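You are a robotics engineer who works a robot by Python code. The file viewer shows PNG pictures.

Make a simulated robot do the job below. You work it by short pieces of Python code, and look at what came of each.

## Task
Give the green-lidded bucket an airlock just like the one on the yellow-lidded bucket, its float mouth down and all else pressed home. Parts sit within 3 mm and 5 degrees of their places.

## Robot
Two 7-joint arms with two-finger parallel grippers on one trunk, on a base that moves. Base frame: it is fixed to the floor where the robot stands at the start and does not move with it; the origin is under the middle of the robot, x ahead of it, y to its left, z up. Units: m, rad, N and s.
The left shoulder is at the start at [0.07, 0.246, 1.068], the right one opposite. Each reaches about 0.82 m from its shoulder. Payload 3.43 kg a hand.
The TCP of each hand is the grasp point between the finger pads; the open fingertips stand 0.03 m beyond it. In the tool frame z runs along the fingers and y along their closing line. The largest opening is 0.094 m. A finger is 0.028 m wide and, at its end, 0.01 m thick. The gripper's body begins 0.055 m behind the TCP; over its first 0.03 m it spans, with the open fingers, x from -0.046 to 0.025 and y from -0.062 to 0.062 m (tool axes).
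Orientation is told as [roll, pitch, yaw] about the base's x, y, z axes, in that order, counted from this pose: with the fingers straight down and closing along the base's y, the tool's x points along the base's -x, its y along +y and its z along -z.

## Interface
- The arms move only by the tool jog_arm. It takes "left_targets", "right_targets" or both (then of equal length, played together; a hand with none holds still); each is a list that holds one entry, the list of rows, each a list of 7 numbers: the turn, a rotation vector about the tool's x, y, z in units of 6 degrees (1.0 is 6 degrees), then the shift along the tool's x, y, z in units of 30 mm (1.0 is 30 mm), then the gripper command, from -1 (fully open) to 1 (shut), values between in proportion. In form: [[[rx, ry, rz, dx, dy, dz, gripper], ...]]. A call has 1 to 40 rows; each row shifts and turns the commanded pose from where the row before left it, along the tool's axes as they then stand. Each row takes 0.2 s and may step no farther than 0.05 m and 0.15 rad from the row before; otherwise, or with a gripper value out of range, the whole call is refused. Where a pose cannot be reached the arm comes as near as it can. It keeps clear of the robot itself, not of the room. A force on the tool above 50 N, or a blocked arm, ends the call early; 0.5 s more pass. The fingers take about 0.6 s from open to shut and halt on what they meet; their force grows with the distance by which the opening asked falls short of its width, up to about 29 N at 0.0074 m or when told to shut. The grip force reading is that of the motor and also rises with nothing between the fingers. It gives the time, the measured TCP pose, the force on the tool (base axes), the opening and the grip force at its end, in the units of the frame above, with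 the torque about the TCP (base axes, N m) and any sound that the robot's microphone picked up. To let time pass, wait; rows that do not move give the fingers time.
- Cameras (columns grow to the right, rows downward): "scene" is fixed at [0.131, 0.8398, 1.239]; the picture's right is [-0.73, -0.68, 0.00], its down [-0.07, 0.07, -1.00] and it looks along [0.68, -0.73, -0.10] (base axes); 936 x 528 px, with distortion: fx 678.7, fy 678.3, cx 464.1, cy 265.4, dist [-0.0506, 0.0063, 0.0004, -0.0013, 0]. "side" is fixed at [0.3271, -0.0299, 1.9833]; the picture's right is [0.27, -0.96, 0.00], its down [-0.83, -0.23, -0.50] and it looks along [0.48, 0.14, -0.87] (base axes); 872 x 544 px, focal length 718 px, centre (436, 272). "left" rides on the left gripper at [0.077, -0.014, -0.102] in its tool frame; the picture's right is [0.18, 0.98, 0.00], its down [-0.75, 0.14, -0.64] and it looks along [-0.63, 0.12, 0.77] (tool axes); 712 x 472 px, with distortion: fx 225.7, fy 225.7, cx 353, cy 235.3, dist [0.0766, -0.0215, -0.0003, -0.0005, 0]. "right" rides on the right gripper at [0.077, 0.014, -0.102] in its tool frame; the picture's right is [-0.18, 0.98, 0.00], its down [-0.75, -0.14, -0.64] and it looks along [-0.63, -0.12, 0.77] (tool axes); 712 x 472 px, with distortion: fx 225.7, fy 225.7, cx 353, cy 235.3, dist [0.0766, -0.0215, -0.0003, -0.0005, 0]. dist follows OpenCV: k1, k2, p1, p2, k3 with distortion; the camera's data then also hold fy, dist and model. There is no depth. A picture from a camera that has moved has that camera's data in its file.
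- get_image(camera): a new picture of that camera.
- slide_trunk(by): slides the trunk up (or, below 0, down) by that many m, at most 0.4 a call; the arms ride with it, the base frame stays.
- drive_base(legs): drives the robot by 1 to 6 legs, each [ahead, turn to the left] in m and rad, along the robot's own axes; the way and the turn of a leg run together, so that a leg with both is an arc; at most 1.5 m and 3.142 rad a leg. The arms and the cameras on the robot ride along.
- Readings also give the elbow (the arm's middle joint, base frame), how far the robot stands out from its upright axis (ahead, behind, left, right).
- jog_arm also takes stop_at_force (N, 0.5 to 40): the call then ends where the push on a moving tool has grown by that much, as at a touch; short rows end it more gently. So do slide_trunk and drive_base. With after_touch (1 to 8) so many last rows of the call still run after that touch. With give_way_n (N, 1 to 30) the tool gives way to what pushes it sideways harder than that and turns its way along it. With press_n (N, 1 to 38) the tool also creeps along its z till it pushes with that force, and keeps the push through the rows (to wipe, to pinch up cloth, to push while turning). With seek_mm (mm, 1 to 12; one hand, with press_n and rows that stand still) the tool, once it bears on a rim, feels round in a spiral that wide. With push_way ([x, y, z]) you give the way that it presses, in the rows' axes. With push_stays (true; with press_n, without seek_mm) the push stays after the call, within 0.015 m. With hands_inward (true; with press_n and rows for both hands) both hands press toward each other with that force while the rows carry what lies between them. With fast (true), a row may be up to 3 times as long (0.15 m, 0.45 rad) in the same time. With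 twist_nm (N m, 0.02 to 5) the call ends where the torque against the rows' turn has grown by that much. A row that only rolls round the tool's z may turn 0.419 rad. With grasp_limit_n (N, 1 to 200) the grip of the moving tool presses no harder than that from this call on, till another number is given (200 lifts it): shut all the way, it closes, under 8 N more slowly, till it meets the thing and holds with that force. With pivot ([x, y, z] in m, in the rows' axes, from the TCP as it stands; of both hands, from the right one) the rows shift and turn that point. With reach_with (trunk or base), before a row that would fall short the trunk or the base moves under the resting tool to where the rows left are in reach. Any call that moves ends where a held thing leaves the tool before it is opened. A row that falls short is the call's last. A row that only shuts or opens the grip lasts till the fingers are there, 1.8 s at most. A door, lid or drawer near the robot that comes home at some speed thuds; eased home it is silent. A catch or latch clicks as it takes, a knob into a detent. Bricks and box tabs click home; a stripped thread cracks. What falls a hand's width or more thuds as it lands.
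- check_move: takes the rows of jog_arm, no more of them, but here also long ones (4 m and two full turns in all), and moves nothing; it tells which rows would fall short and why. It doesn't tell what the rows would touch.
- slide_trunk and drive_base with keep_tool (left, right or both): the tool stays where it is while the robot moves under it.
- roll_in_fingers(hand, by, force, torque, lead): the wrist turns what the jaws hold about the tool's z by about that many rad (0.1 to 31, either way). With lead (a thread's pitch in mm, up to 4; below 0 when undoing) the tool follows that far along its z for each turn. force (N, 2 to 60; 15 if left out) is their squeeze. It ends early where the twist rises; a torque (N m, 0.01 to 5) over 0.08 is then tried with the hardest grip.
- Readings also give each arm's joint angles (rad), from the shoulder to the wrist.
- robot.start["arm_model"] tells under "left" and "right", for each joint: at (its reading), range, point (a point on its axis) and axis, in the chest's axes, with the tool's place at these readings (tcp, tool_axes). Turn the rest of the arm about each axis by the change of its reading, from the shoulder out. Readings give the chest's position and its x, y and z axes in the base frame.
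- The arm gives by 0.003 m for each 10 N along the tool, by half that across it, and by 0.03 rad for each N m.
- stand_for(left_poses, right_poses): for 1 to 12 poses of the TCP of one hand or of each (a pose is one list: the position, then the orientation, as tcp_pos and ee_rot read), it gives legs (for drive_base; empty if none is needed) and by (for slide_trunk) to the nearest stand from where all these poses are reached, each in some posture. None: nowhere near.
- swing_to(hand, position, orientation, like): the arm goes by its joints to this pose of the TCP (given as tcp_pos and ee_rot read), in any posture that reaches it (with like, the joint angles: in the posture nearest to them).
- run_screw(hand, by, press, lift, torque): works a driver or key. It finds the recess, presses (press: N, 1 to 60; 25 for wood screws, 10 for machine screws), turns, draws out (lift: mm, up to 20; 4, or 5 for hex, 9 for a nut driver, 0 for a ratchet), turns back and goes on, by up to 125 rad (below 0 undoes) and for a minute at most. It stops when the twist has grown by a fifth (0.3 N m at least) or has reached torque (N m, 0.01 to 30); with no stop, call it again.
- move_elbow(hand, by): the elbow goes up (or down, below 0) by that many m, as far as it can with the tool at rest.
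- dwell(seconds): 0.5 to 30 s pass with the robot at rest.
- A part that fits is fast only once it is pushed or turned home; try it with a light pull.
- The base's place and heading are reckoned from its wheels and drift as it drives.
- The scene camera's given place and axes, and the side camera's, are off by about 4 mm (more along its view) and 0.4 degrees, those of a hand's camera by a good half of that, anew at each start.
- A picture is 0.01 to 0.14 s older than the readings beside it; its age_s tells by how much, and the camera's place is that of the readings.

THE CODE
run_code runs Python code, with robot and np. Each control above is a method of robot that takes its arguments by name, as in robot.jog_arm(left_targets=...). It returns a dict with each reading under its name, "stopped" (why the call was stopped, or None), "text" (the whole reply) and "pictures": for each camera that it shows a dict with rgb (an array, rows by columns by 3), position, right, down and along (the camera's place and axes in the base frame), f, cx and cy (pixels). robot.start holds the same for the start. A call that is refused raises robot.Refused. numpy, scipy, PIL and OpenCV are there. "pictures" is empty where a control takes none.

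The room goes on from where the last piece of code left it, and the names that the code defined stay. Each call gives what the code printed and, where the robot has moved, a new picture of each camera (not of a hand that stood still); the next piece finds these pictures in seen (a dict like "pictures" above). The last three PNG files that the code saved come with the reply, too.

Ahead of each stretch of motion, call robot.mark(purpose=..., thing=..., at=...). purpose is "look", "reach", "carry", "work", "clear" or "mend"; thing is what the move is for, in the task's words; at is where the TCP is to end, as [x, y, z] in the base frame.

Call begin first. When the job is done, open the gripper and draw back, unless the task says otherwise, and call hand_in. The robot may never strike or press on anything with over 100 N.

Request:
begin()

```text
The code runs in /workdir/runs/start0.
t: 0.0
left_tcp_pos: [0.5505, 0.207, 1.2432]
left_ee_rot: [0.0, 0.0, -0.001]
left_ft_force: [0.4, 0.5, -0.4]
left_ft_torque: [0.0, -0.02, 0.0]
left_opening: 0.0941
left_grasp_force: 0.1
left_joint angles: [2.608, 0.072, 0.332, 0.763, 0.668, -2.393, 1.086]
left_elbow: [0.2434, 0.2567, 1.3016]
right_tcp_pos: [0.3703, -0.2072, 1.3087]
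right_ee_rot: [-0.001, -0.002, 0.002]
right_ft_force: [-0.2, 0.4, 0.3]
right_ft_torque: [0.05, -0.01, 0.01]
right_opening: 0.0939
right_grasp_force: 0.0
right_joint angles: [2.96, 0.529, 0.902, 1.349, 0.703, -2.794, 1.899]
right_elbow: [0.1353, -0.3714, 1.3183]
trunk travel left (down, up): [-0.648, 0.192]
robot x, y, heading: [-0.004, 0.0002, -0.0]
stands out: [0.607, 0.272, 0.321, 0.453]
chest position: [-0.001, -0.0001, 1.0678]
chest axes: [[1.0, 0.0, -0.0001], [0.0, 1.0, 0.0], [0.0001, 0.0, 1.0]]
at 0 s; pictures: scene, right, left, side
```

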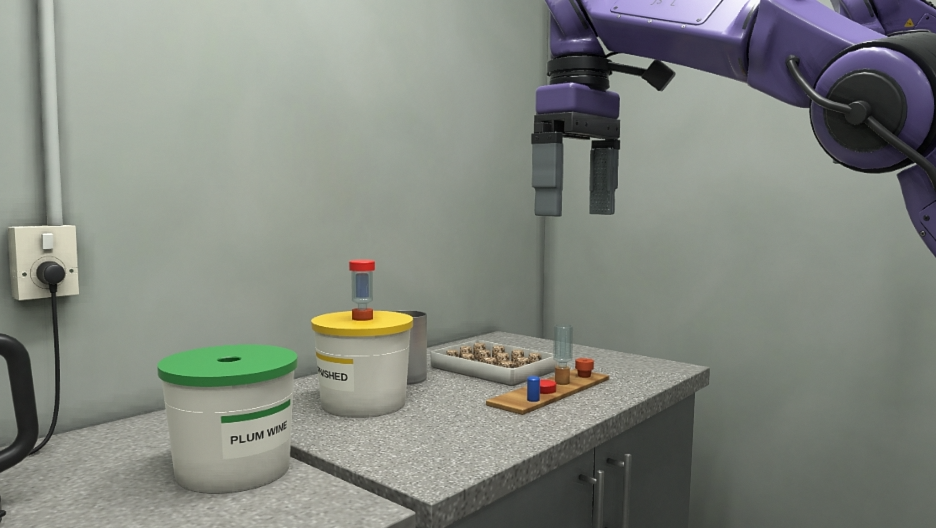

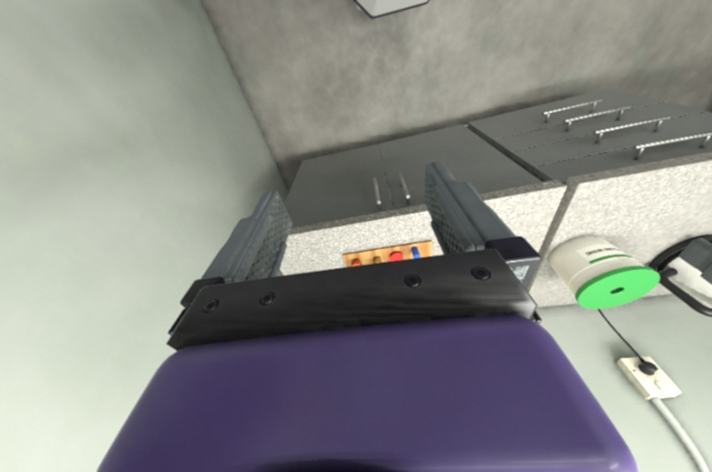

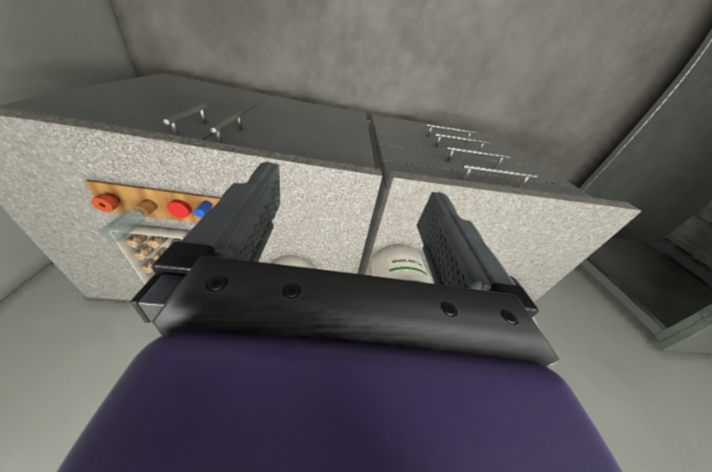

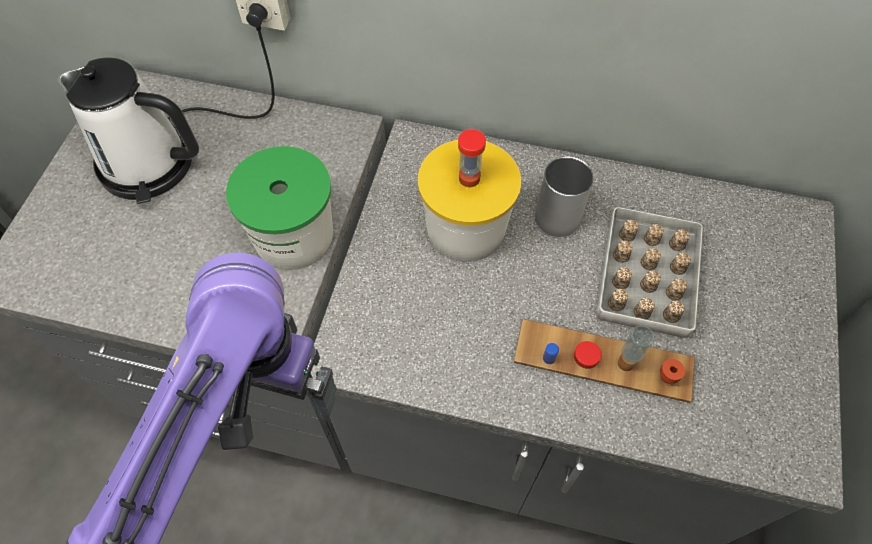

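```python
from PIL import Image
import cv2, json
print(robot.start.keys())
P=robot.start['pictures']
for k,v in P.items():
    print(k,{a:(b if a!='rgb' else b.shape) for a,b in v.items()})
def crop(img,box,s,name):
    im=Image.fromarray(img).crop(box)
    im=im.resize((int(im.width*s),int(im.height*s)),Image.LANCZOS); im.save(name)
crop(P['scene']['rgb'],(470,300,630,430),7,'a.png')
crop(P['scene']['rgb'],(300,245,440,365),8,'b.png')
crop(P['side']['rgb'],(500,300,710,420),6,'c.png')
print(robot.start['arm_model'])
```

```text
dict_keys(['stopped', 'text', 't', 'left_tcp_pos', 'left_ee_rot', 'left_ft_force', 'left_ft_torque', 'left_opening', 'left_grasp_force', 'left_joint angles', 'left_elbow', 'right_tcp_pos', 'right_ee_rot', 'right_ft_force', 'right_ft_torque', 'right_opening', 'right_grasp_force', 'right_joint angles', 'right_elbow', 'trunk travel left (down, up)', 'robot x, y, heading', 'stands out', 'chest position', 'chest axes', 'pictures', 'arm_model'])
scene {'position': array([0.131 , 0.8398, 1.239 ]), 'right': array([-0.7341, -0.6791,  0.    ]), 'down': array([-0.0667,  0.0721, -0.9952]), 'along': array([ 0.6758, -0.7305, -0.0983]), 'f': 678.7, 'cx': 464.1, 'cy': 265.4, 'fy': 678.3, 'dist': array([-0.0506,  0.0063,  0.0004, -0.0013,  0.    ]), 'model': 'radial', 'age_s': 0.087, 'rgb': (528, 936, 3)}
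right {'position': array([ 0.2935, -0.1926,  1.4101]), 'right': array([1.808e-01, 9.835e-01, 6.000e-04]), 'down': array([ 0.7529, -0.1388,  0.6433]), 'along': array([ 0.6328, -0.1159, -0.7656]), 'f': 225.7, 'cx': 353.0, 'cy': 235.3, 'fy': 225.7, 'dist': array([ 0.0766, -0.0215, -0.0003, -0.0005,  0.    ]), 'model': 'radial', 'age_s': 0.028, 'rgb': (472, 712, 3)}
left {'position': array([0.4716, 0.1924, 1.3424]), 'right': array([-1.822e-01,  9.833e-01,  8.000e-04]), 'down': array([0.7533, 0.1389, 0.6428]), 'along': array([ 0.6319,  0.1177, -0.7661]), 'f': 225.7, 'cx': 353.0, 'cy': 235.3, 'fy': 225.7, 'dist': array([ 0.0766, -0.0215, -0.0003, -0.0005,  0.    ]), 'model': 'radial', 'age_s': 0.033, 'rgb': (472, 712, 3)}
side {'position': array([ 0.3271, -0.0299,  1.9833]), 'right': array([ 0.2696, -0.963 ,  0.    ]), 'down': array([-0.8336, -0.2334, -0.5007]), 'along': array([ 0.4821,  0.135 , -0.8656]), 'f': 718.2, 'cx': 436.0, 'cy': 272.0, 'age_s': 0.092, 'rgb': (544, 872, 3)}
{'left': {'at': [2.607, 0.07086, 0.33144, 0.76306, 0.66759, -2.39285, 1.08472], 'range': [[-1.15192, 2.96706], [-0.40143, 2.56563], [-2.56563, 2.56563], [0.03491, 2.51327], [-2.86234, 2.86234], [-2.86234, 2.86234], [-3.00197, 3.00197]], 'point': [[0.0699, 0.1771, 0.0001], [0.0699, 0.2463, 0.0001], [0.114, 0.2525, 0.0746], [0.2415, 0.2572, 0.2349], [0.3346, 0.247, 0.2946], [0.5478, 0.2077, 0.3631], [0.548, 0.2077, 0.3081]], 'axis': [[0.0, -1.0, 0.0], [-0.8605, 0.0, 0.5094], [-0.5081, -0.0708, -0.8584], [0.2459, 0.9432, -0.2233], [-0.9377, 0.1732, -0.3011], [-0.7678, -0.4028, 0.4982], [-0.0023, -0.0005, 1.0]], 'slides': [False, False, False, False, False, False, False], 'tcp': [0.5483, 0.2078, 0.1731], 'tool_axes': [[-1.0, 0.0025, -0.0023], [0.0025, 1.0, 0.0005], [0.0023, 0.0005, -1.0]]}, 'right': {'at':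 [2.96008, 0.52901, 0.90251, 1.34984, 0.70372, -2.79514, 1.89874], 'range': [[-1.15192, 2.96706], [-0.40143, 2.56563], [-2.56563, 2.56563], [0.03491, 2.51327], [-2.86234, 2.86234], [-2.86234, 2.86234], [-3.00197, 3.00197]], 'point': [[0.0699, -0.177, 0.0001], [0.0699, -0.2462, 0.0001], [0.0834, -0.2901, 0.0738], [0.1352, -0.3723, 0.2542], [0.21, -0.3324, 0.3259], [0.3689, -0.2072, 0.4299], [0.369, -0.2071, 0.3749]], 'axis': [[0.0, -1.0, 0.0], [0.9836, 0.0, -0.1804], [0.1557, -0.5047, 0.8491], [-0.7156, 0.535, 0.4492], [0.6986, 0.5505, 0.4572], [0.8203, 0.2813, -0.498], [0.0024, 0.0008, -1.0]], 'slides': [False, False, False, False, False, False, False], 'tcp': [0.3693, -0.207, 0.2399], 'tool_axes': [[-1.0, -0.0024, -0.0024], [-0.0023, 1.0, 0.0008], [0.0024, 0.0008, -1.0]]}}
at 0 s; pictures: a.png, b.png, c.png
```

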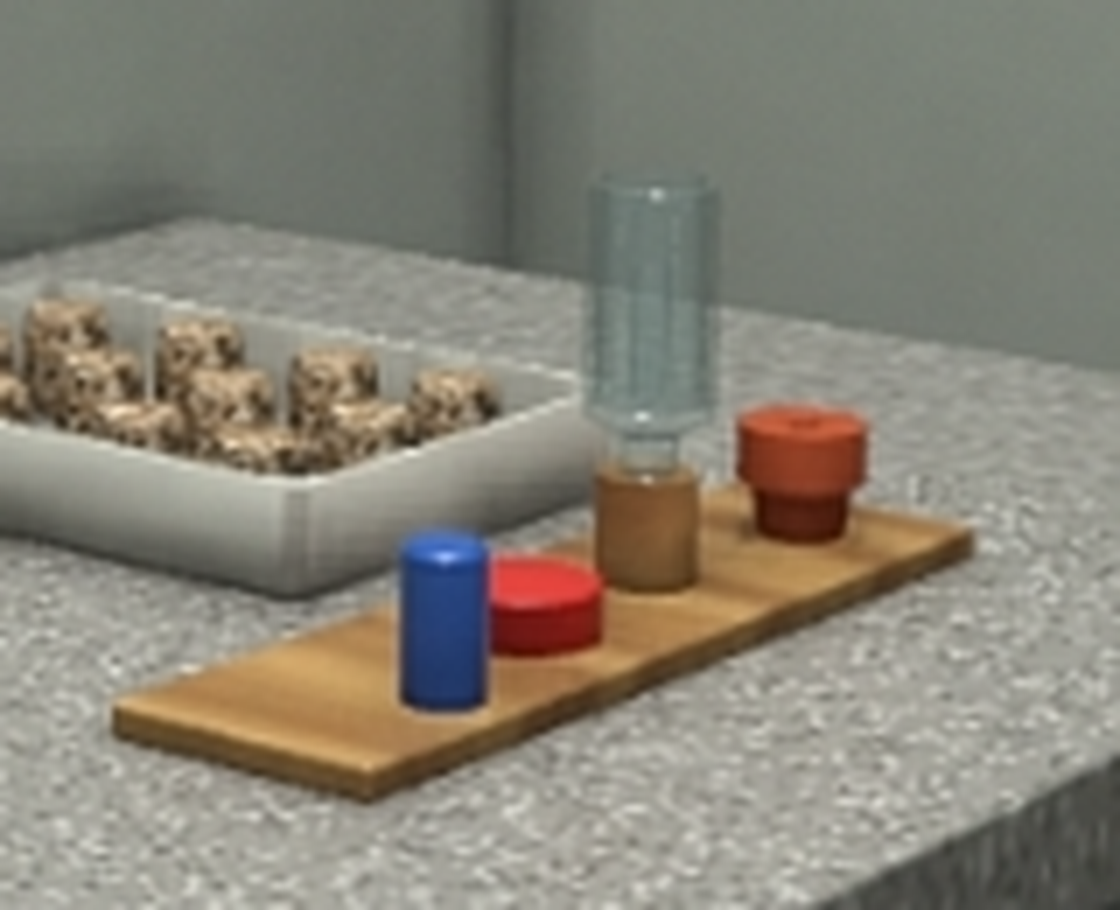

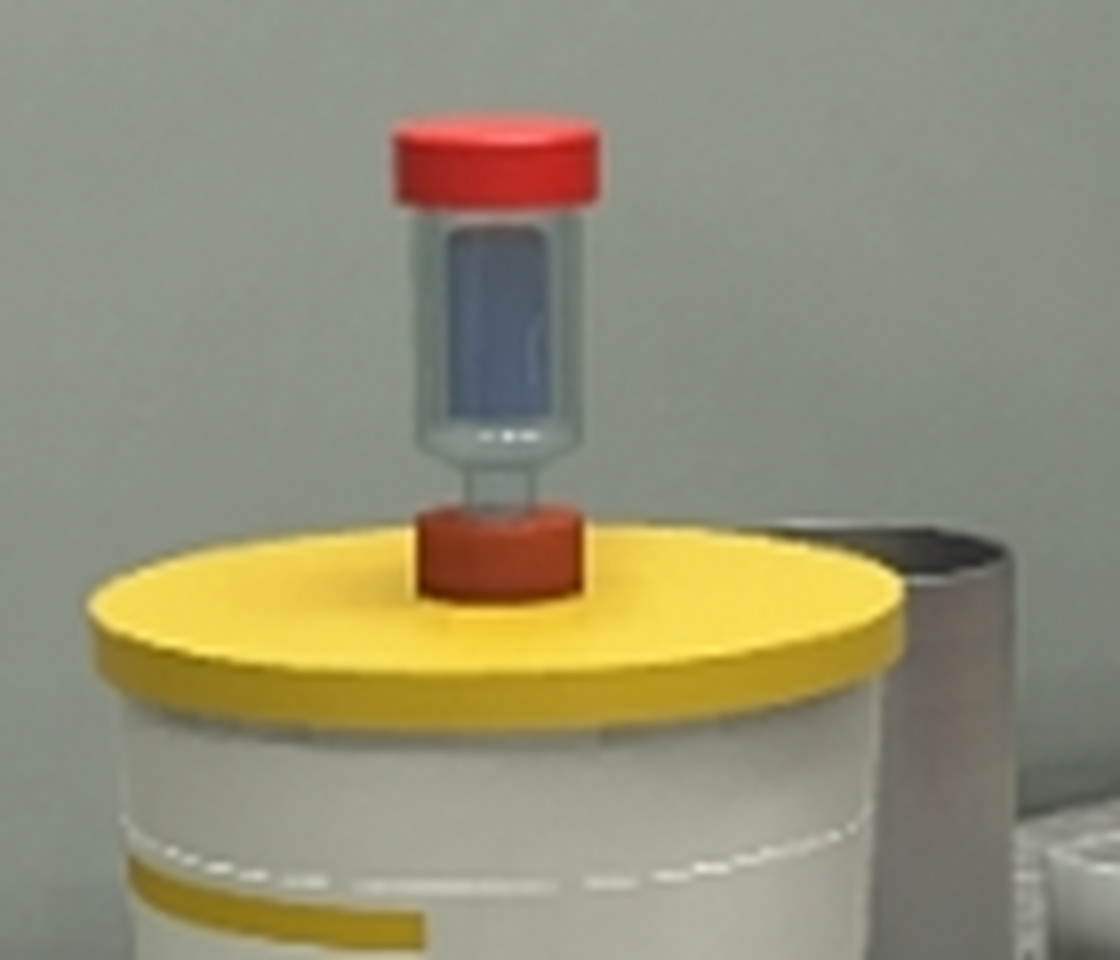

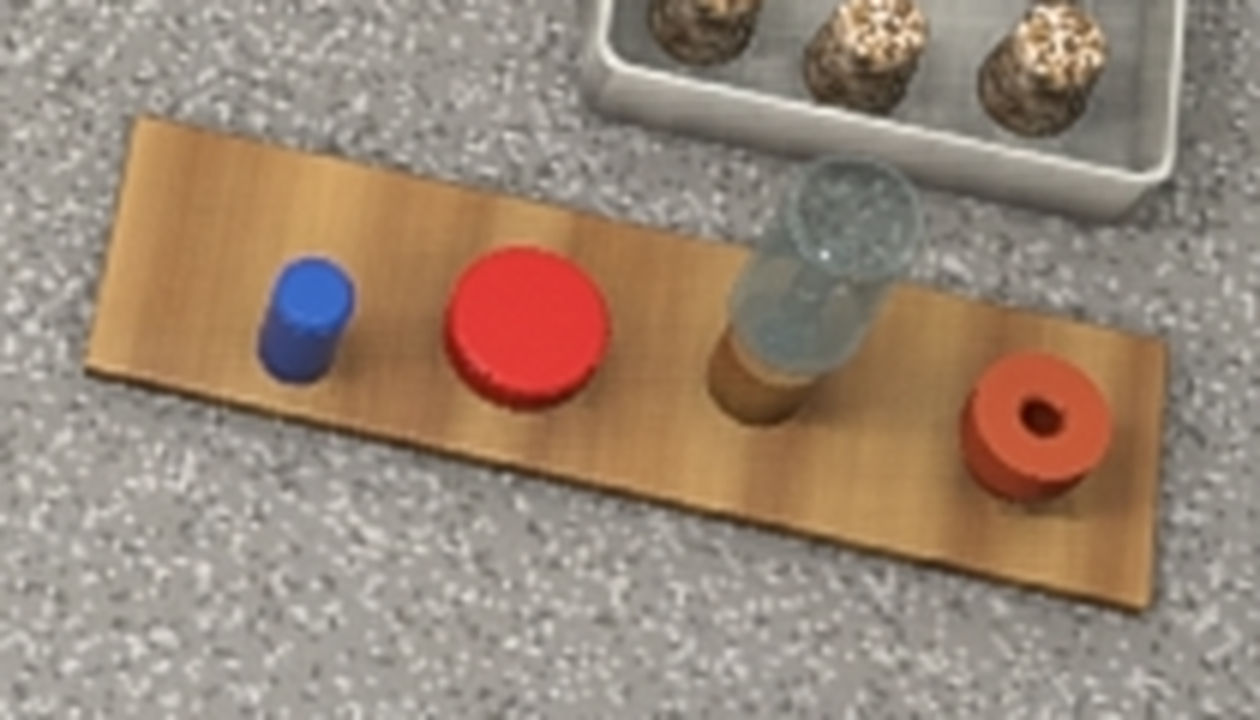

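```python
def avg(cam,n=12):
    ims=[];
    for i in range(n):
        r=robot.get_image(camera=cam); p=r['pictures'][cam]; ims.append(p['rgb'].astype(float))
    p=dict(p); p['rgb']=np.mean(ims,0).round().astype(np.uint8); p['f32']=np.mean(ims,0); return p
S0=avg('scene'); D0=avg('side')
def ray(p,u,v):
    K=np.array([[p['f'],0,p['cx']],[0,p.get('fy',p['f']),p['cy']],[0,0,1]])
    d=np.array(p.get('dist',np.zeros(5)),float)
    xy=cv2.undistortPointsIter(np.array([[[u,v]]],float),K,d,None,None,(3,100,1e-9))[0,0]
    r=xy[0]*np.array(p['right'])+xy[1]*np.array(p['down'])+np.array(p['along'])
    return np.array(p['position']),r/np.linalg.norm(r)
def proj(p,X):
    X=np.atleast_2d(X)-np.array(p['position'])
    c=np.stack([X@p['right'],X@p['down'],X@p['along']],1)
    K=np.array([[p['f'],0,p['cx']],[0,p.get('fy',p['f']),p['cy']],[0,0,1]])
    d=np.array(p.get('dist',np.zeros(5)),float)
    return cv2.projectPoints(c,np.zeros(3),np.zeros(3),K,d)[0][:,0]
def tri(*obs):
    A=np.zeros((3,3));b=np.zeros(3);rs=[]
    for p,u,v in obs:
        o,r=ray(p,u,v);M=np.eye(3)-np.outer(r,r);A+=M;b+=M@o;rs.append((o,r))
    X=np.linalg.solve(A,b)
    return X,[float(np.linalg.norm(np.cross(X-o,r))) for o,r in rs]
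def onz(p,u,v,z):
    o,r=ray(p,u,v);return o+r*(z-o[2])/r[2]
def gcrop(p,box,s,name,pts=None,step=10):
    img=p['rgb']; x0,y0,x1,y1=box
    im=cv2.resize(img[y0:y1,x0:x1],None,fx=s,fy=s,interpolation=cv2.INTER_CUBIC)
    im=np.ascontiguousarray(im)
    for x in range((x0//step+1)*step,x1,step):
        X=int((x-x0+.5)*s); cv2.line(im,(X,0),(X,8),(255,255,0),1); cv2.putText(im,str(x),(X-12,20),0,0.4,(255,255,0),1)
    for y in range((y0//step+1)*step,y1,step):
        Y=int((y-y0+.5)*s); cv2.line(im,(0,Y),(8,Y),(255,255,0),1); cv2.putText(im,str(y),(10,Y+4),0,0.4,(255,255,0),1)
    if pts is not None:
        for u,v in pts:
            cv2.circle(im,(int((u-x0+.5)*s),int((v-y0+.5)*s)),1,(0,255,255),-1)
    Image.fromarray(im).save(name)
gcrop(S0,(480,315,620,420),9,'a.png')
gcrop(D0,(505,310,705,410),7,'b.png')
gcrop(D0,(410,120,540,260),8,'c.png')
```

```text
at 0 s; pictures: a.png, b.png, c.png
```

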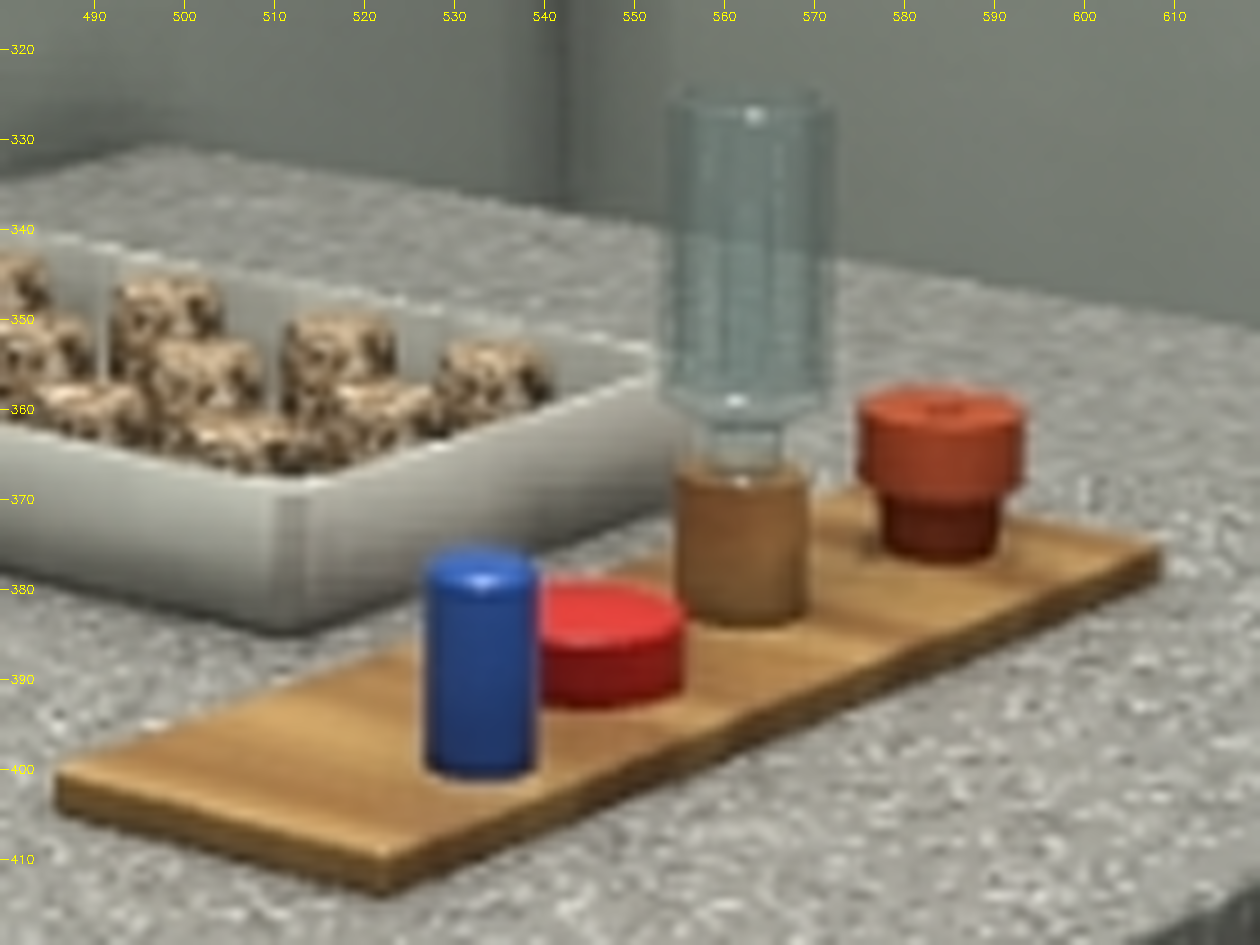

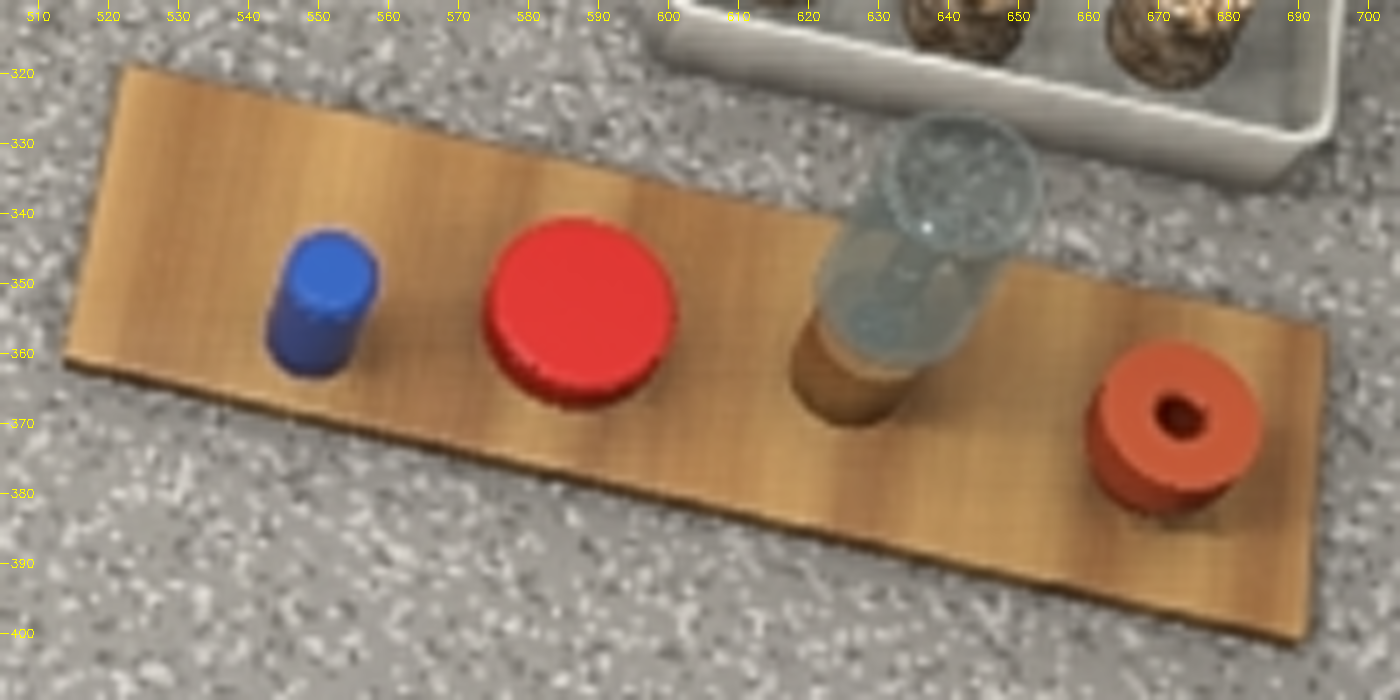

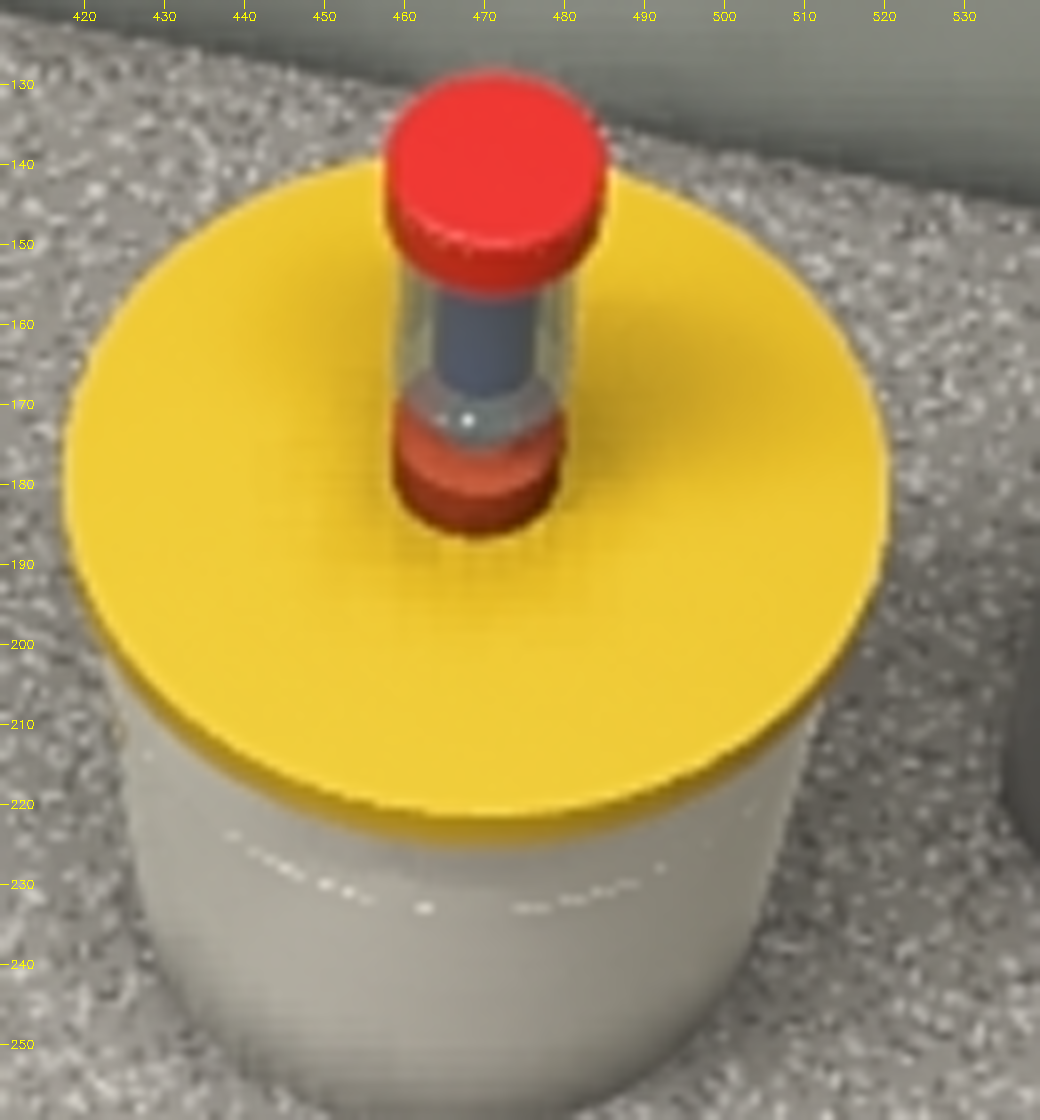

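```python
gcrop(S0,(150,330,310,400),8,'a.png')
gcrop(D0,(215,135,345,275),7,'b.png')
gcrop(S0,(300,250,425,345),10,'c.png')
pts={'float_top':((533,377.6),(551.7,348)),
'cap_top':((545.3,382.6),(587.7,353.2)),
'body_top':((563.1,325.8),(642,336)),
'bung_top':((584.3,359.8),(673.2,369)),
'board_fl':((522.3,409),(513.6,360.6)),
'board_bl':((485.5,400.7),(522.3,318.8)),
'board_fr':((608.5,375),(691.3,400.3)),
'mcap_top':((362,262),(471.5,139.4)),
'hole':((229.5,359.5),(278.5,187))}
for k,(a,b) in pts.items():
    X,e=tri((S0,*a),(D0,*b));print(k,X.round(4),np.round(e,4))
```

```text
float_top [ 0.8252 -0.0826  0.9313] [0.0028 0.0028]
cap_top [ 0.8426 -0.142   0.9073] [0.0035 0.0035]
body_top [ 0.8478 -0.2055  1.0021] [0.0023 0.0023]
bung_top [ 0.8441 -0.2742  0.9254] [0.0028 0.0028]
board_fl [ 0.8054 -0.0285  0.892 ] [0.0023 0.0023]
board_bl [ 0.8845 -0.0262  0.8905] [0.0025 0.0025]
board_fr [ 0.8141 -0.3155  0.8922] [0.0032 0.0032]
mcap_top [1.0414 0.1132 1.1316] [0.0009 0.0009]
hole [0.9441 0.4123 1.0297] [0.0001 0.0001]
at 0 s; pictures: a.png, b.png, c.png
```

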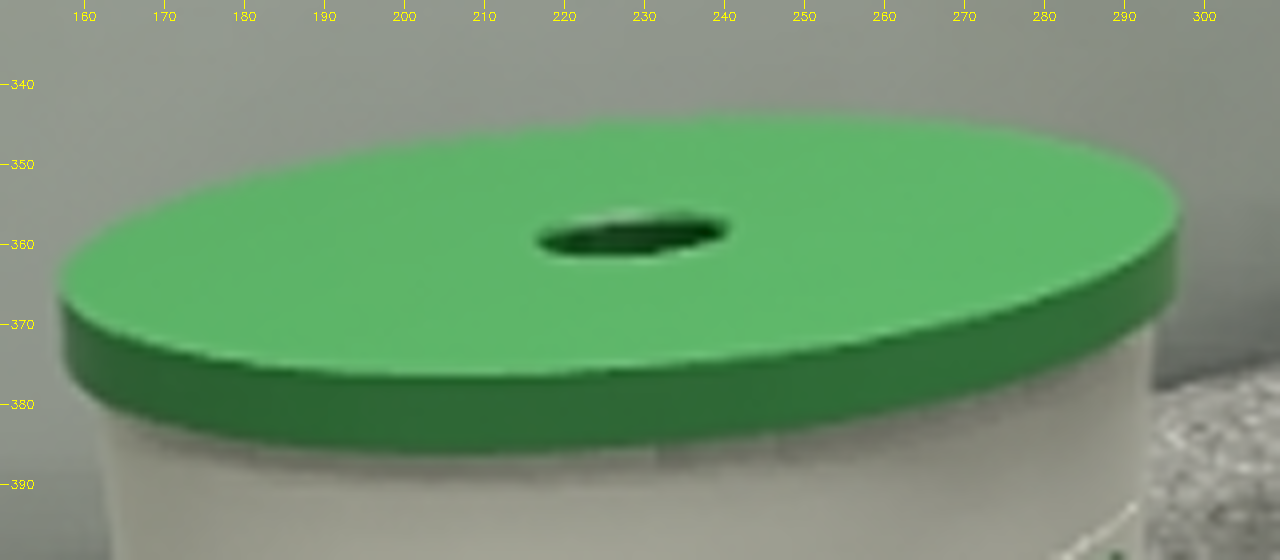

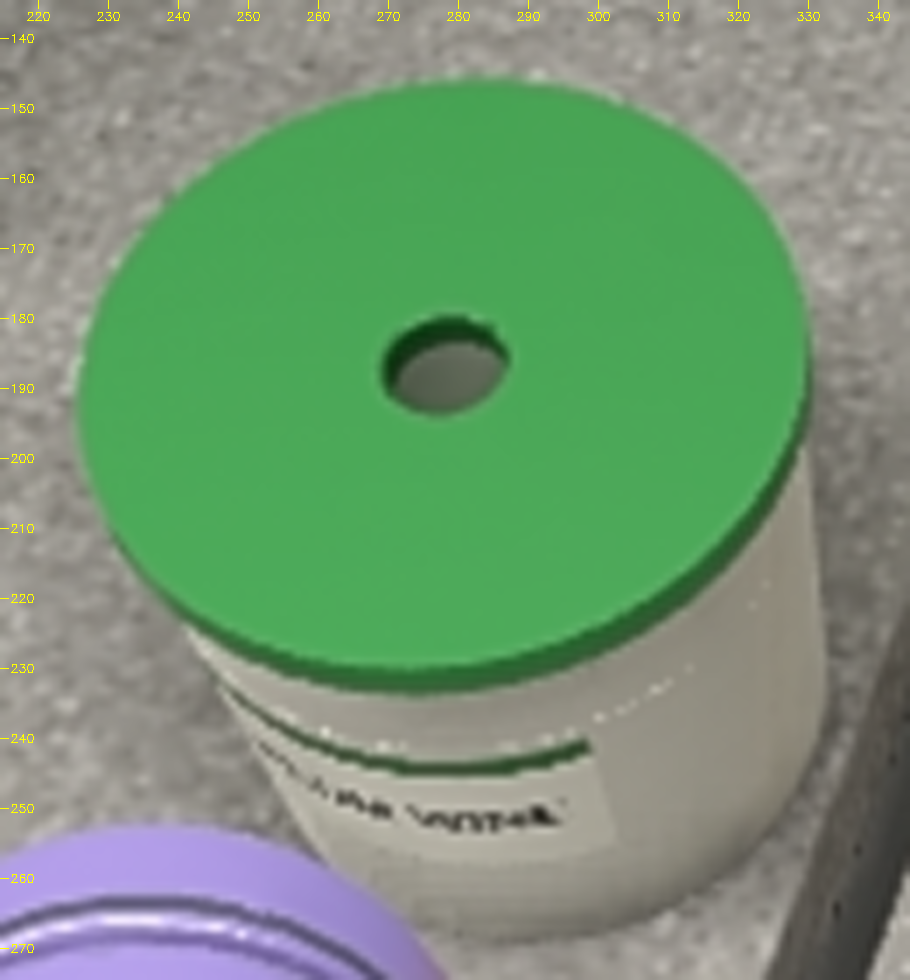

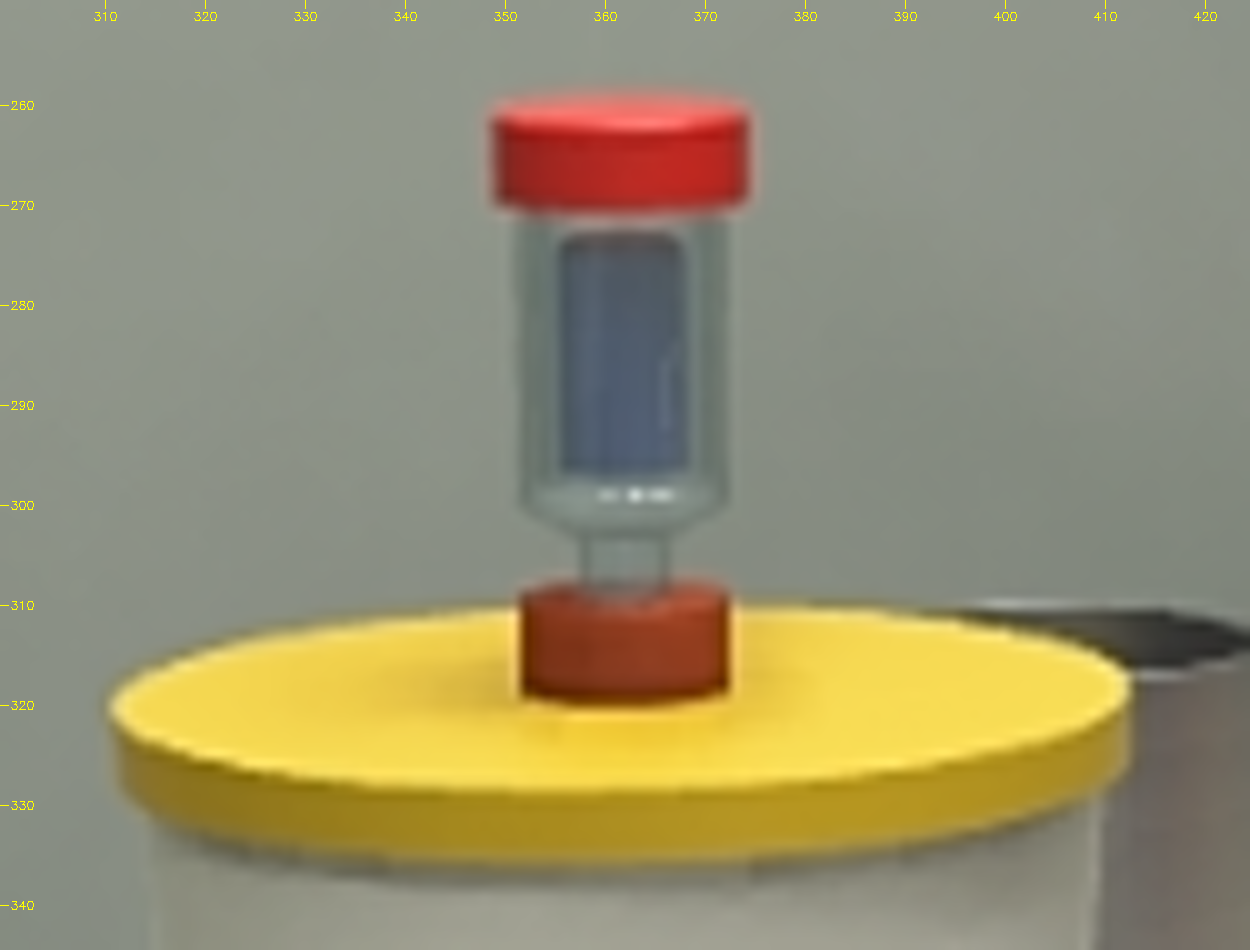

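```python
R0=avg('right',6); L0=avg('left',6)
gcrop(R0,(320,0,480,60),7,'a.png')
for z in (0.1,0.2,0.3,0.4):
    print(z,[onz(R0,u,v,z).round(3) for u,v in [(355,0),(372,17),(428,3)]])
print('counter',[onz(D0,u,v,0.884).round(3) for u,v in [(0,305),(200,355),(340,389),(843,505),(833,202),(396,120)]])
print('handle',tri((S0,601,473),(D0,524,452)), tri((S0,628,456),(D0,580,464)))
print('wall corner',[onz(R0,u,v,0.0).round(3) for u,v in [(205,0),(278,162)]])
poses=[[0.844,-0.274,0.93,0,0,0],[0.848,-0.205,1.07,0,0,0],[0.825,-0.083,0.93,0,0,0],[0.944,0.412,1.05,0,0,0],[0.944,0.412,1.21,0,0,0]]
print(robot.stand_for(left_poses=poses))
print(robot.stand_for(right_poses=poses))
```

```text
0.1 [array([ 0.191, -0.165,  0.1  ]), array([ 0.249, -0.105,  0.1  ]), array([0.253, 0.117, 0.1  ])]
0.2 [array([ 0.199, -0.167,  0.2  ]), array([ 0.253, -0.111,  0.2  ]), array([0.256, 0.093, 0.2  ])]
0.3 [array([ 0.207, -0.169,  0.3  ]), array([ 0.256, -0.118,  0.3  ]), array([0.259, 0.07 , 0.3  ])]
0.4 [array([ 0.215, -0.171,  0.4  ]), array([ 0.259, -0.125,  0.4  ]), array([0.262, 0.046, 0.4  ])]
counter [array([0.674, 0.847, 0.884]), array([0.681, 0.475, 0.884]), array([0.687, 0.232, 0.884]), array([ 0.717, -0.55 ,  0.884]), array([ 1.286, -0.534,  0.884]), array([1.258, 0.315, 0.884])]
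handle (array([ 0.68797678, -0.08164481,  0.7984014 ]), [0.005446565752091744, 0.005446565752092121]) (array([ 0.69225506, -0.17492207,  0.79899726]), [0.006312648150255692, 0.00631264815025587])
wall corner [array([ 0.076, -0.784,  0.   ]), array([ 0.777, -0.763, -0.   ])]
{'stopped': None, 'text': 'legs: [[0.375, 0.0], [0.0, -0.524]]\nby: 0.1', 'legs': [[0.375, 0.0], [0.0, -0.524]], 'by': 0.1, 'pictures': {}}
{'stopped': None, 'text': 'legs: [[0.0, 0.675], [0.4802, 0.0], [0.0, -0.152]]\nby: 0.1', 'legs': [[0.0, 0.675], [0.4802, 0.0], [0.0, -0.152]], 'by': 0.1, 'pictures': {}}
at 0 s; pictures: scene, side, a.png
```

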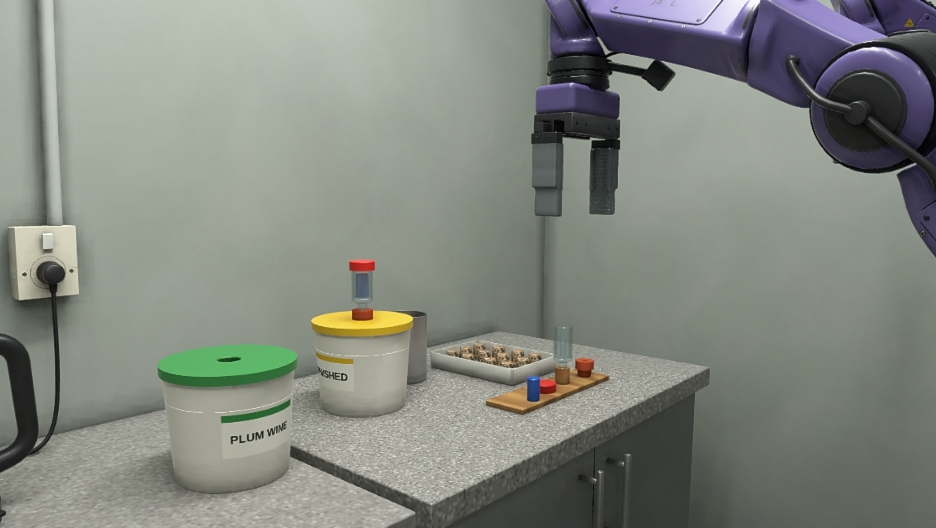

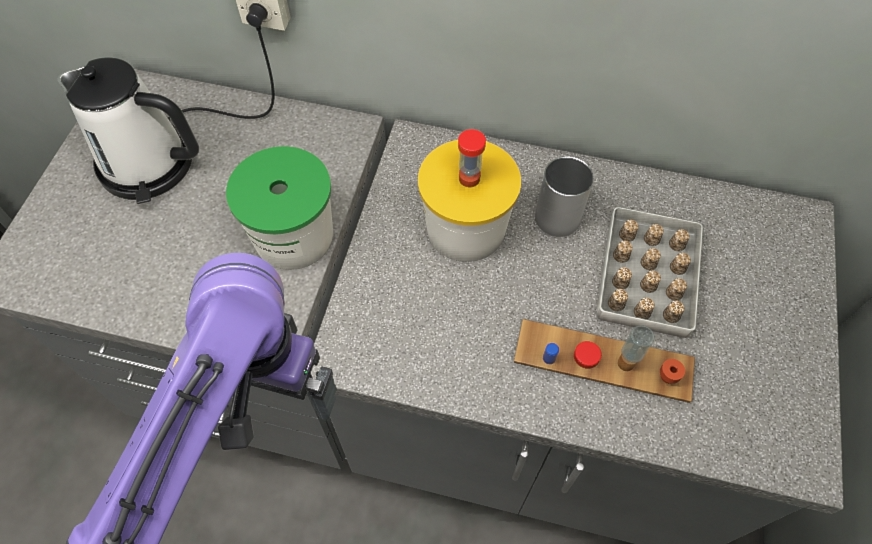

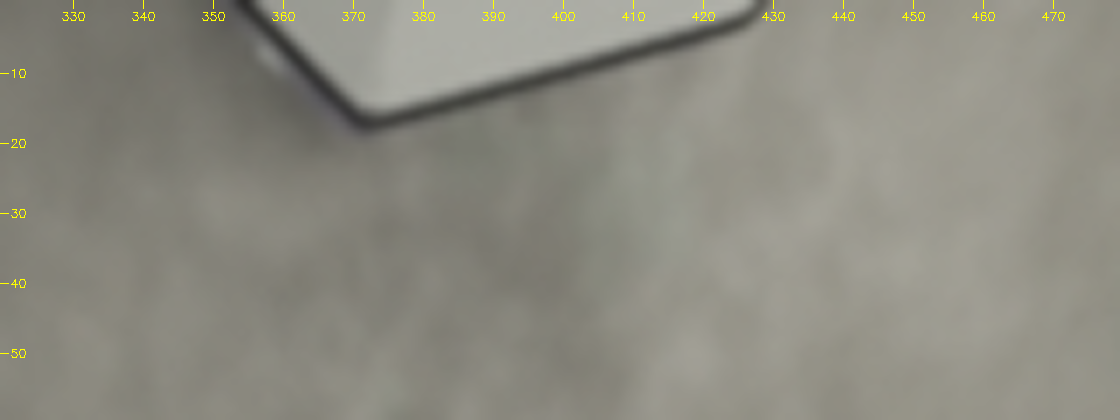

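```python
from scipy.spatial.transform import Rotation as Rot
from scipy.optimize import least_squares
AM=robot.start['arm_model']['left']
R0t=np.diag([-1.,1,-1])
def Rtool(rpy): return Rot.from_euler('xyz',rpy).as_matrix()@R0t
def fk(q):
    R=np.eye(3);t=np.zeros(3);pts=[]
    for i in range(7):
        a=np.array(AM['axis'][i]);a/=np.linalg.norm(a);p=np.array(AM['point'][i])
        pts.append(R@p+t)
        Ri=Rot.from_rotvec(a*(q[i]-AM['at'][i])).as_matrix()
        t=R@(p-Ri@p)+t;R=R@Ri
    return R@np.array(AM['tcp'])+t,R@np.array(AM['tool_axes']).T,pts
lo,hi=np.array(AM['range']).T
def ik(pos,yaw,base,zc,q0):
    Rb=Rot.from_euler('z',base[2]).as_matrix();c=np.array([base[0],base[1],zc])
    p=Rb.T@(np.array(pos)-c);Rt=Rb.T@Rtool([0,0,yaw])
    def f(q):
        a,b,_=fk(q);return np.r_[(a-p)*10,Rot.from_matrix(b@Rt.T).as_rotvec()*3,0.01*(q-q0),0.03*((q-(lo+hi)/2)/((hi-lo)/2))**5]
    s=least_squares(f,np.clip(q0,lo+1e-3,hi-1e-3),bounds=(lo,hi))
    a,b,pts=fk(s.x)
    return s.x,np.linalg.norm(a-p),Rb@pts[3]+c
q0=np.array(AM['at'])
for ahead,turn in [(0.36,-0.5),(0.36,-0.4)]:
  base=(ahead*np.sin(turn)/turn,ahead*(1-np.cos(turn))/turn,turn)
  for dz in (0.1,0.17):
    print('base',np.round(base,3),dz);q=q0
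    for pos,yaw in [((0.844,-0.274,1.1),-1.4),((0.844,-0.274,0.94),-1.4),((0.848,-0.205,1.08),-1.2),((0.825,-0.083,0.94),-1.2),((0.86,0.1,1.15),-0.5),((0.944,0.412,1.06),0),((0.944,0.412,1.22),0)]:
        q,e,el=ik(pos,yaw,base,1.068+dz,q);print(pos,q.round(2),round(e,4),el.round(2))
```

```text
base [ 0.345 -0.088 -0.5  ] 0.1
(0.844, -0.274, 1.1) [ 2.33  0.29  0.89  1.48 -0.32 -1.58  0.4 ] 0.0 [0.75 0.04 1.35]
(0.844, -0.274, 0.94) [ 2.05  0.27  0.83  1.55 -0.68 -1.24  0.39] 0.0 [0.78 0.02 1.28]
(0.848, -0.205, 1.08) [ 2.31  0.56  0.95  1.72 -0.5  -1.61  0.67] 0.0 [0.77 0.12 1.33]
(0.825, -0.083, 0.94) [ 2.15  1.02  0.82  2.15 -1.04 -1.44  0.71] 0.0 [0.77 0.23 1.24]
(0.86, 0.1, 1.15) [ 2.18  1.58  1.49  2.05 -0.08 -2.79  1.76] 0.0001 [0.68 0.34 1.18]
(0.944, 0.412, 1.06) [ 1.8   1.83  1.66  1.31 -0.83 -2.35  0.83] 0.0 [0.62 0.37 1.16]
(0.944, 0.412, 1.22) [ 1.12  1.8   2.57  1.22 -0.38 -2.86  1.24] 0.0293 [0.63 0.36 1.21]
base [ 0.345 -0.088 -0.5  ] 0.17
(0.844, -0.274, 1.1) [ 2.27  0.25  0.8   1.54 -0.42 -1.37  0.34] 0.0 [0.75 0.03 1.41]
(0.844, -0.274, 0.94) [ 1.94  0.2   0.74  1.49 -0.75 -1.07  0.34] 0.0 [ 0.79 -0.    1.32]
(0.848, -0.205, 1.08) [ 2.26  0.51  0.82  1.77 -0.62 -1.36  0.59] 0.0 [0.77 0.1  1.39]
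(0.825, -0.083, 0.94) [ 2.12  0.87  0.61  2.1  -1.2  -1.12  0.64] 0.0 [0.79 0.19 1.32]
(0.86, 0.1, 1.15) [ 2.    1.68  1.48  2.15 -0.51 -2.4   1.41] 0.0 [0.66 0.35 1.23]
(0.944, 0.412, 1.06) [ 1.86  1.88  1.43  1.34 -0.98 -2.07  0.66] 0.0 [0.61 0.37 1.22]
(0.944, 0.412, 1.22) [ 1.22  1.75  2.38  1.17 -0.54 -2.71  1.08] 0.0002 [0.64 0.36 1.27]
base [ 0.35  -0.071 -0.4  ] 0.1
(0.844, -0.274, 1.1) [ 2.26  0.08  0.95  1.28 -0.25 -1.62  0.36] 0.0 [0.73 0.04 1.34]
(0.844, -0.274, 0.94) [ 1.95  0.1   0.94  1.36 -0.65 -1.33  0.38] 0.0 [0.77 0.03 1.26]
(0.848, -0.205, 1.08) [ 2.23  0.36  1.02  1.57 -0.46 -1.61  0.63] 0.0 [0.75 0.11 1.33]
(0.825, -0.083, 0.94) [ 2.1   0.77  0.87  2.03 -0.97 -1.34  0.66] 0.0 [0.77 0.22 1.26]
(0.86, 0.1, 1.15) [ 2.48  1.36  1.1   1.99 -0.32 -2.4   1.46] 0.0 [0.68 0.36 1.23]
(0.944, 0.412, 1.06) [ 2.09  1.7   1.36  1.35 -0.82 -2.36  0.93] 0.0 [0.62 0.4  1.16]
(0.944, 0.412, 1.22) [ 2.97  1.31  0.6   1.01 -0.27 -2.86  1.24] 0.0037 [0.65 0.37 1.25]
base [ 0.35  -0.071 -0.4  ] 0.17
(0.844, -0.274, 1.1) [ 2.17  0.08  0.89  1.35 -0.38 -1.44  0.32] 0.0 [0.74 0.03 1.39]
(0.844, -0.274, 0.94) [ 1.8   0.07  0.91  1.3  -0.78 -1.23  0.36] 0.0 [0.77 0.01 1.29]
(0.848, -0.205, 1.08) [ 2.14  0.35  0.96  1.61 -0.61 -1.43  0.6 ] 0.0 [0.77 0.1  1.37]
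(0.825, -0.083, 0.94) [ 2.    0.67  0.75  1.98 -1.13 -1.12  0.63] 0.0 [0.78 0.19 1.32]
(0.86, 0.1, 1.15) [ 2.32  1.45  1.1   2.1  -0.58 -2.2   1.32] 0.0 [0.67 0.37 1.27]
(0.944, 0.412, 1.06) [ 2.09  1.75  1.19  1.39 -0.98 -2.07  0.76] 0.0 [0.61 0.4  1.22]
(0.944, 0.412, 1.22) [ 2.72  1.56  0.95  1.21 -0.46 -2.86  1.3 ] 0.0024 [0.65 0.38 1.26]
at 0 s; pictures: none, as the robot has not moved
```

```python
def show(r):
    print('stopped:',r['stopped'])
    for k in ['t','left_tcp_pos','left_ee_rot','left_ft_force','left_ft_torque','left_opening','left_grasp_force','left_joint angles','left_elbow','chest position','robot x, y, heading']:
        if k in r: print(' ',k,r[k])
robot.mark(purpose='reach',thing='airlock bung on the board',at=[0.844,-0.274,0.94])
r=robot.slide_trunk(by=0.17); print(r['text'])
r=robot.drive_base(legs=[[0.36,-0.45]]); print(r['text'])
last=r
```

```text
t: 2.7
left_tcp_pos: [0.5486, 0.2078, 1.4114]
left_ee_rot: [0.0, 0.0, -0.003]
left_ft_force: [-0.3, 0.6, -0.1]
left_ft_torque: [-0.01, 0.03, -0.02]
left_opening: 0.0941
left_grasp_force: 0.0
left_joint angles: [2.602, 0.072, 0.337, 0.752, 0.674, -2.409, 1.096]
left_elbow: [0.2398, 0.257, 1.472]
right_tcp_pos: [0.3711, -0.2067, 1.478]
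right_ee_rot: [-0.001, -0.002, 0.002]
right_ft_force: [0.1, 0.0, 0.5]
right_ft_torque: [0.0, -0.01, 0.01]
right_opening: 0.0939
right_grasp_force: 0.0
right_joint angles: [2.962, 0.524, 0.897, 1.342, 0.712, -2.801, 1.899]
right_elbow: [0.139, -0.3717, 1.4902]
trunk travel left (down, up): [-0.818, 0.022]
robot x, y, heading: [-0.004, 0.0002, -0.0]
stands out: [0.607, 0.272, 0.321, 0.451]
chest position: [0.0012, 0.0005, 1.2355]
chest axes: [[1.0, 0.0, -0.0004], [0.0, 1.0, -0.0001], [0.0004, 0.0001, 1.0]]
t: 5.8
left_tcp_pos: [0.9332, -0.12, 1.4113]
left_ee_rot: [0.001, -0.002, -0.443]
left_ft_force: [-1.2, -0.9, -0.3]
left_ft_torque: [0.0, -0.02, 0.0]
left_opening: 0.0941
left_grasp_force: 0.1
left_joint angles: [2.601, 0.07, 0.337, 0.747, 0.677, -2.412, 1.098]
left_elbow: [0.679, 0.0533, 1.4691]
right_tcp_pos: [0.5953, -0.4217, 1.4785]
right_ee_rot: [-0.001, -0.002, -0.438]
right_ft_force: [0.0, -0.8, 0.3]
right_ft_torque: [-0.03, 0.0, -0.03]
right_opening: 0.0939
right_grasp_force: 0.0
right_joint angles: [2.964, 0.522, 0.894, 1.34, 0.716, -2.803, 1.899]
right_elbow: [0.3114, -0.4693, 1.4907]
trunk travel left (down, up): [-0.817, 0.023]
robot x, y, heading: [0.3486, -0.0772, -0.433]
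stands out: [0.606, 0.272, 0.321, 0.451]
chest position: [0.3491, -0.076, 1.2366]
chest axes: [[0.9048, -0.4258, 0.0007], [0.4258, 0.9048, -0.0002], [-0.0005, 0.0005, 1.0]]
at 6 s; pictures: scene, right, left, side
```

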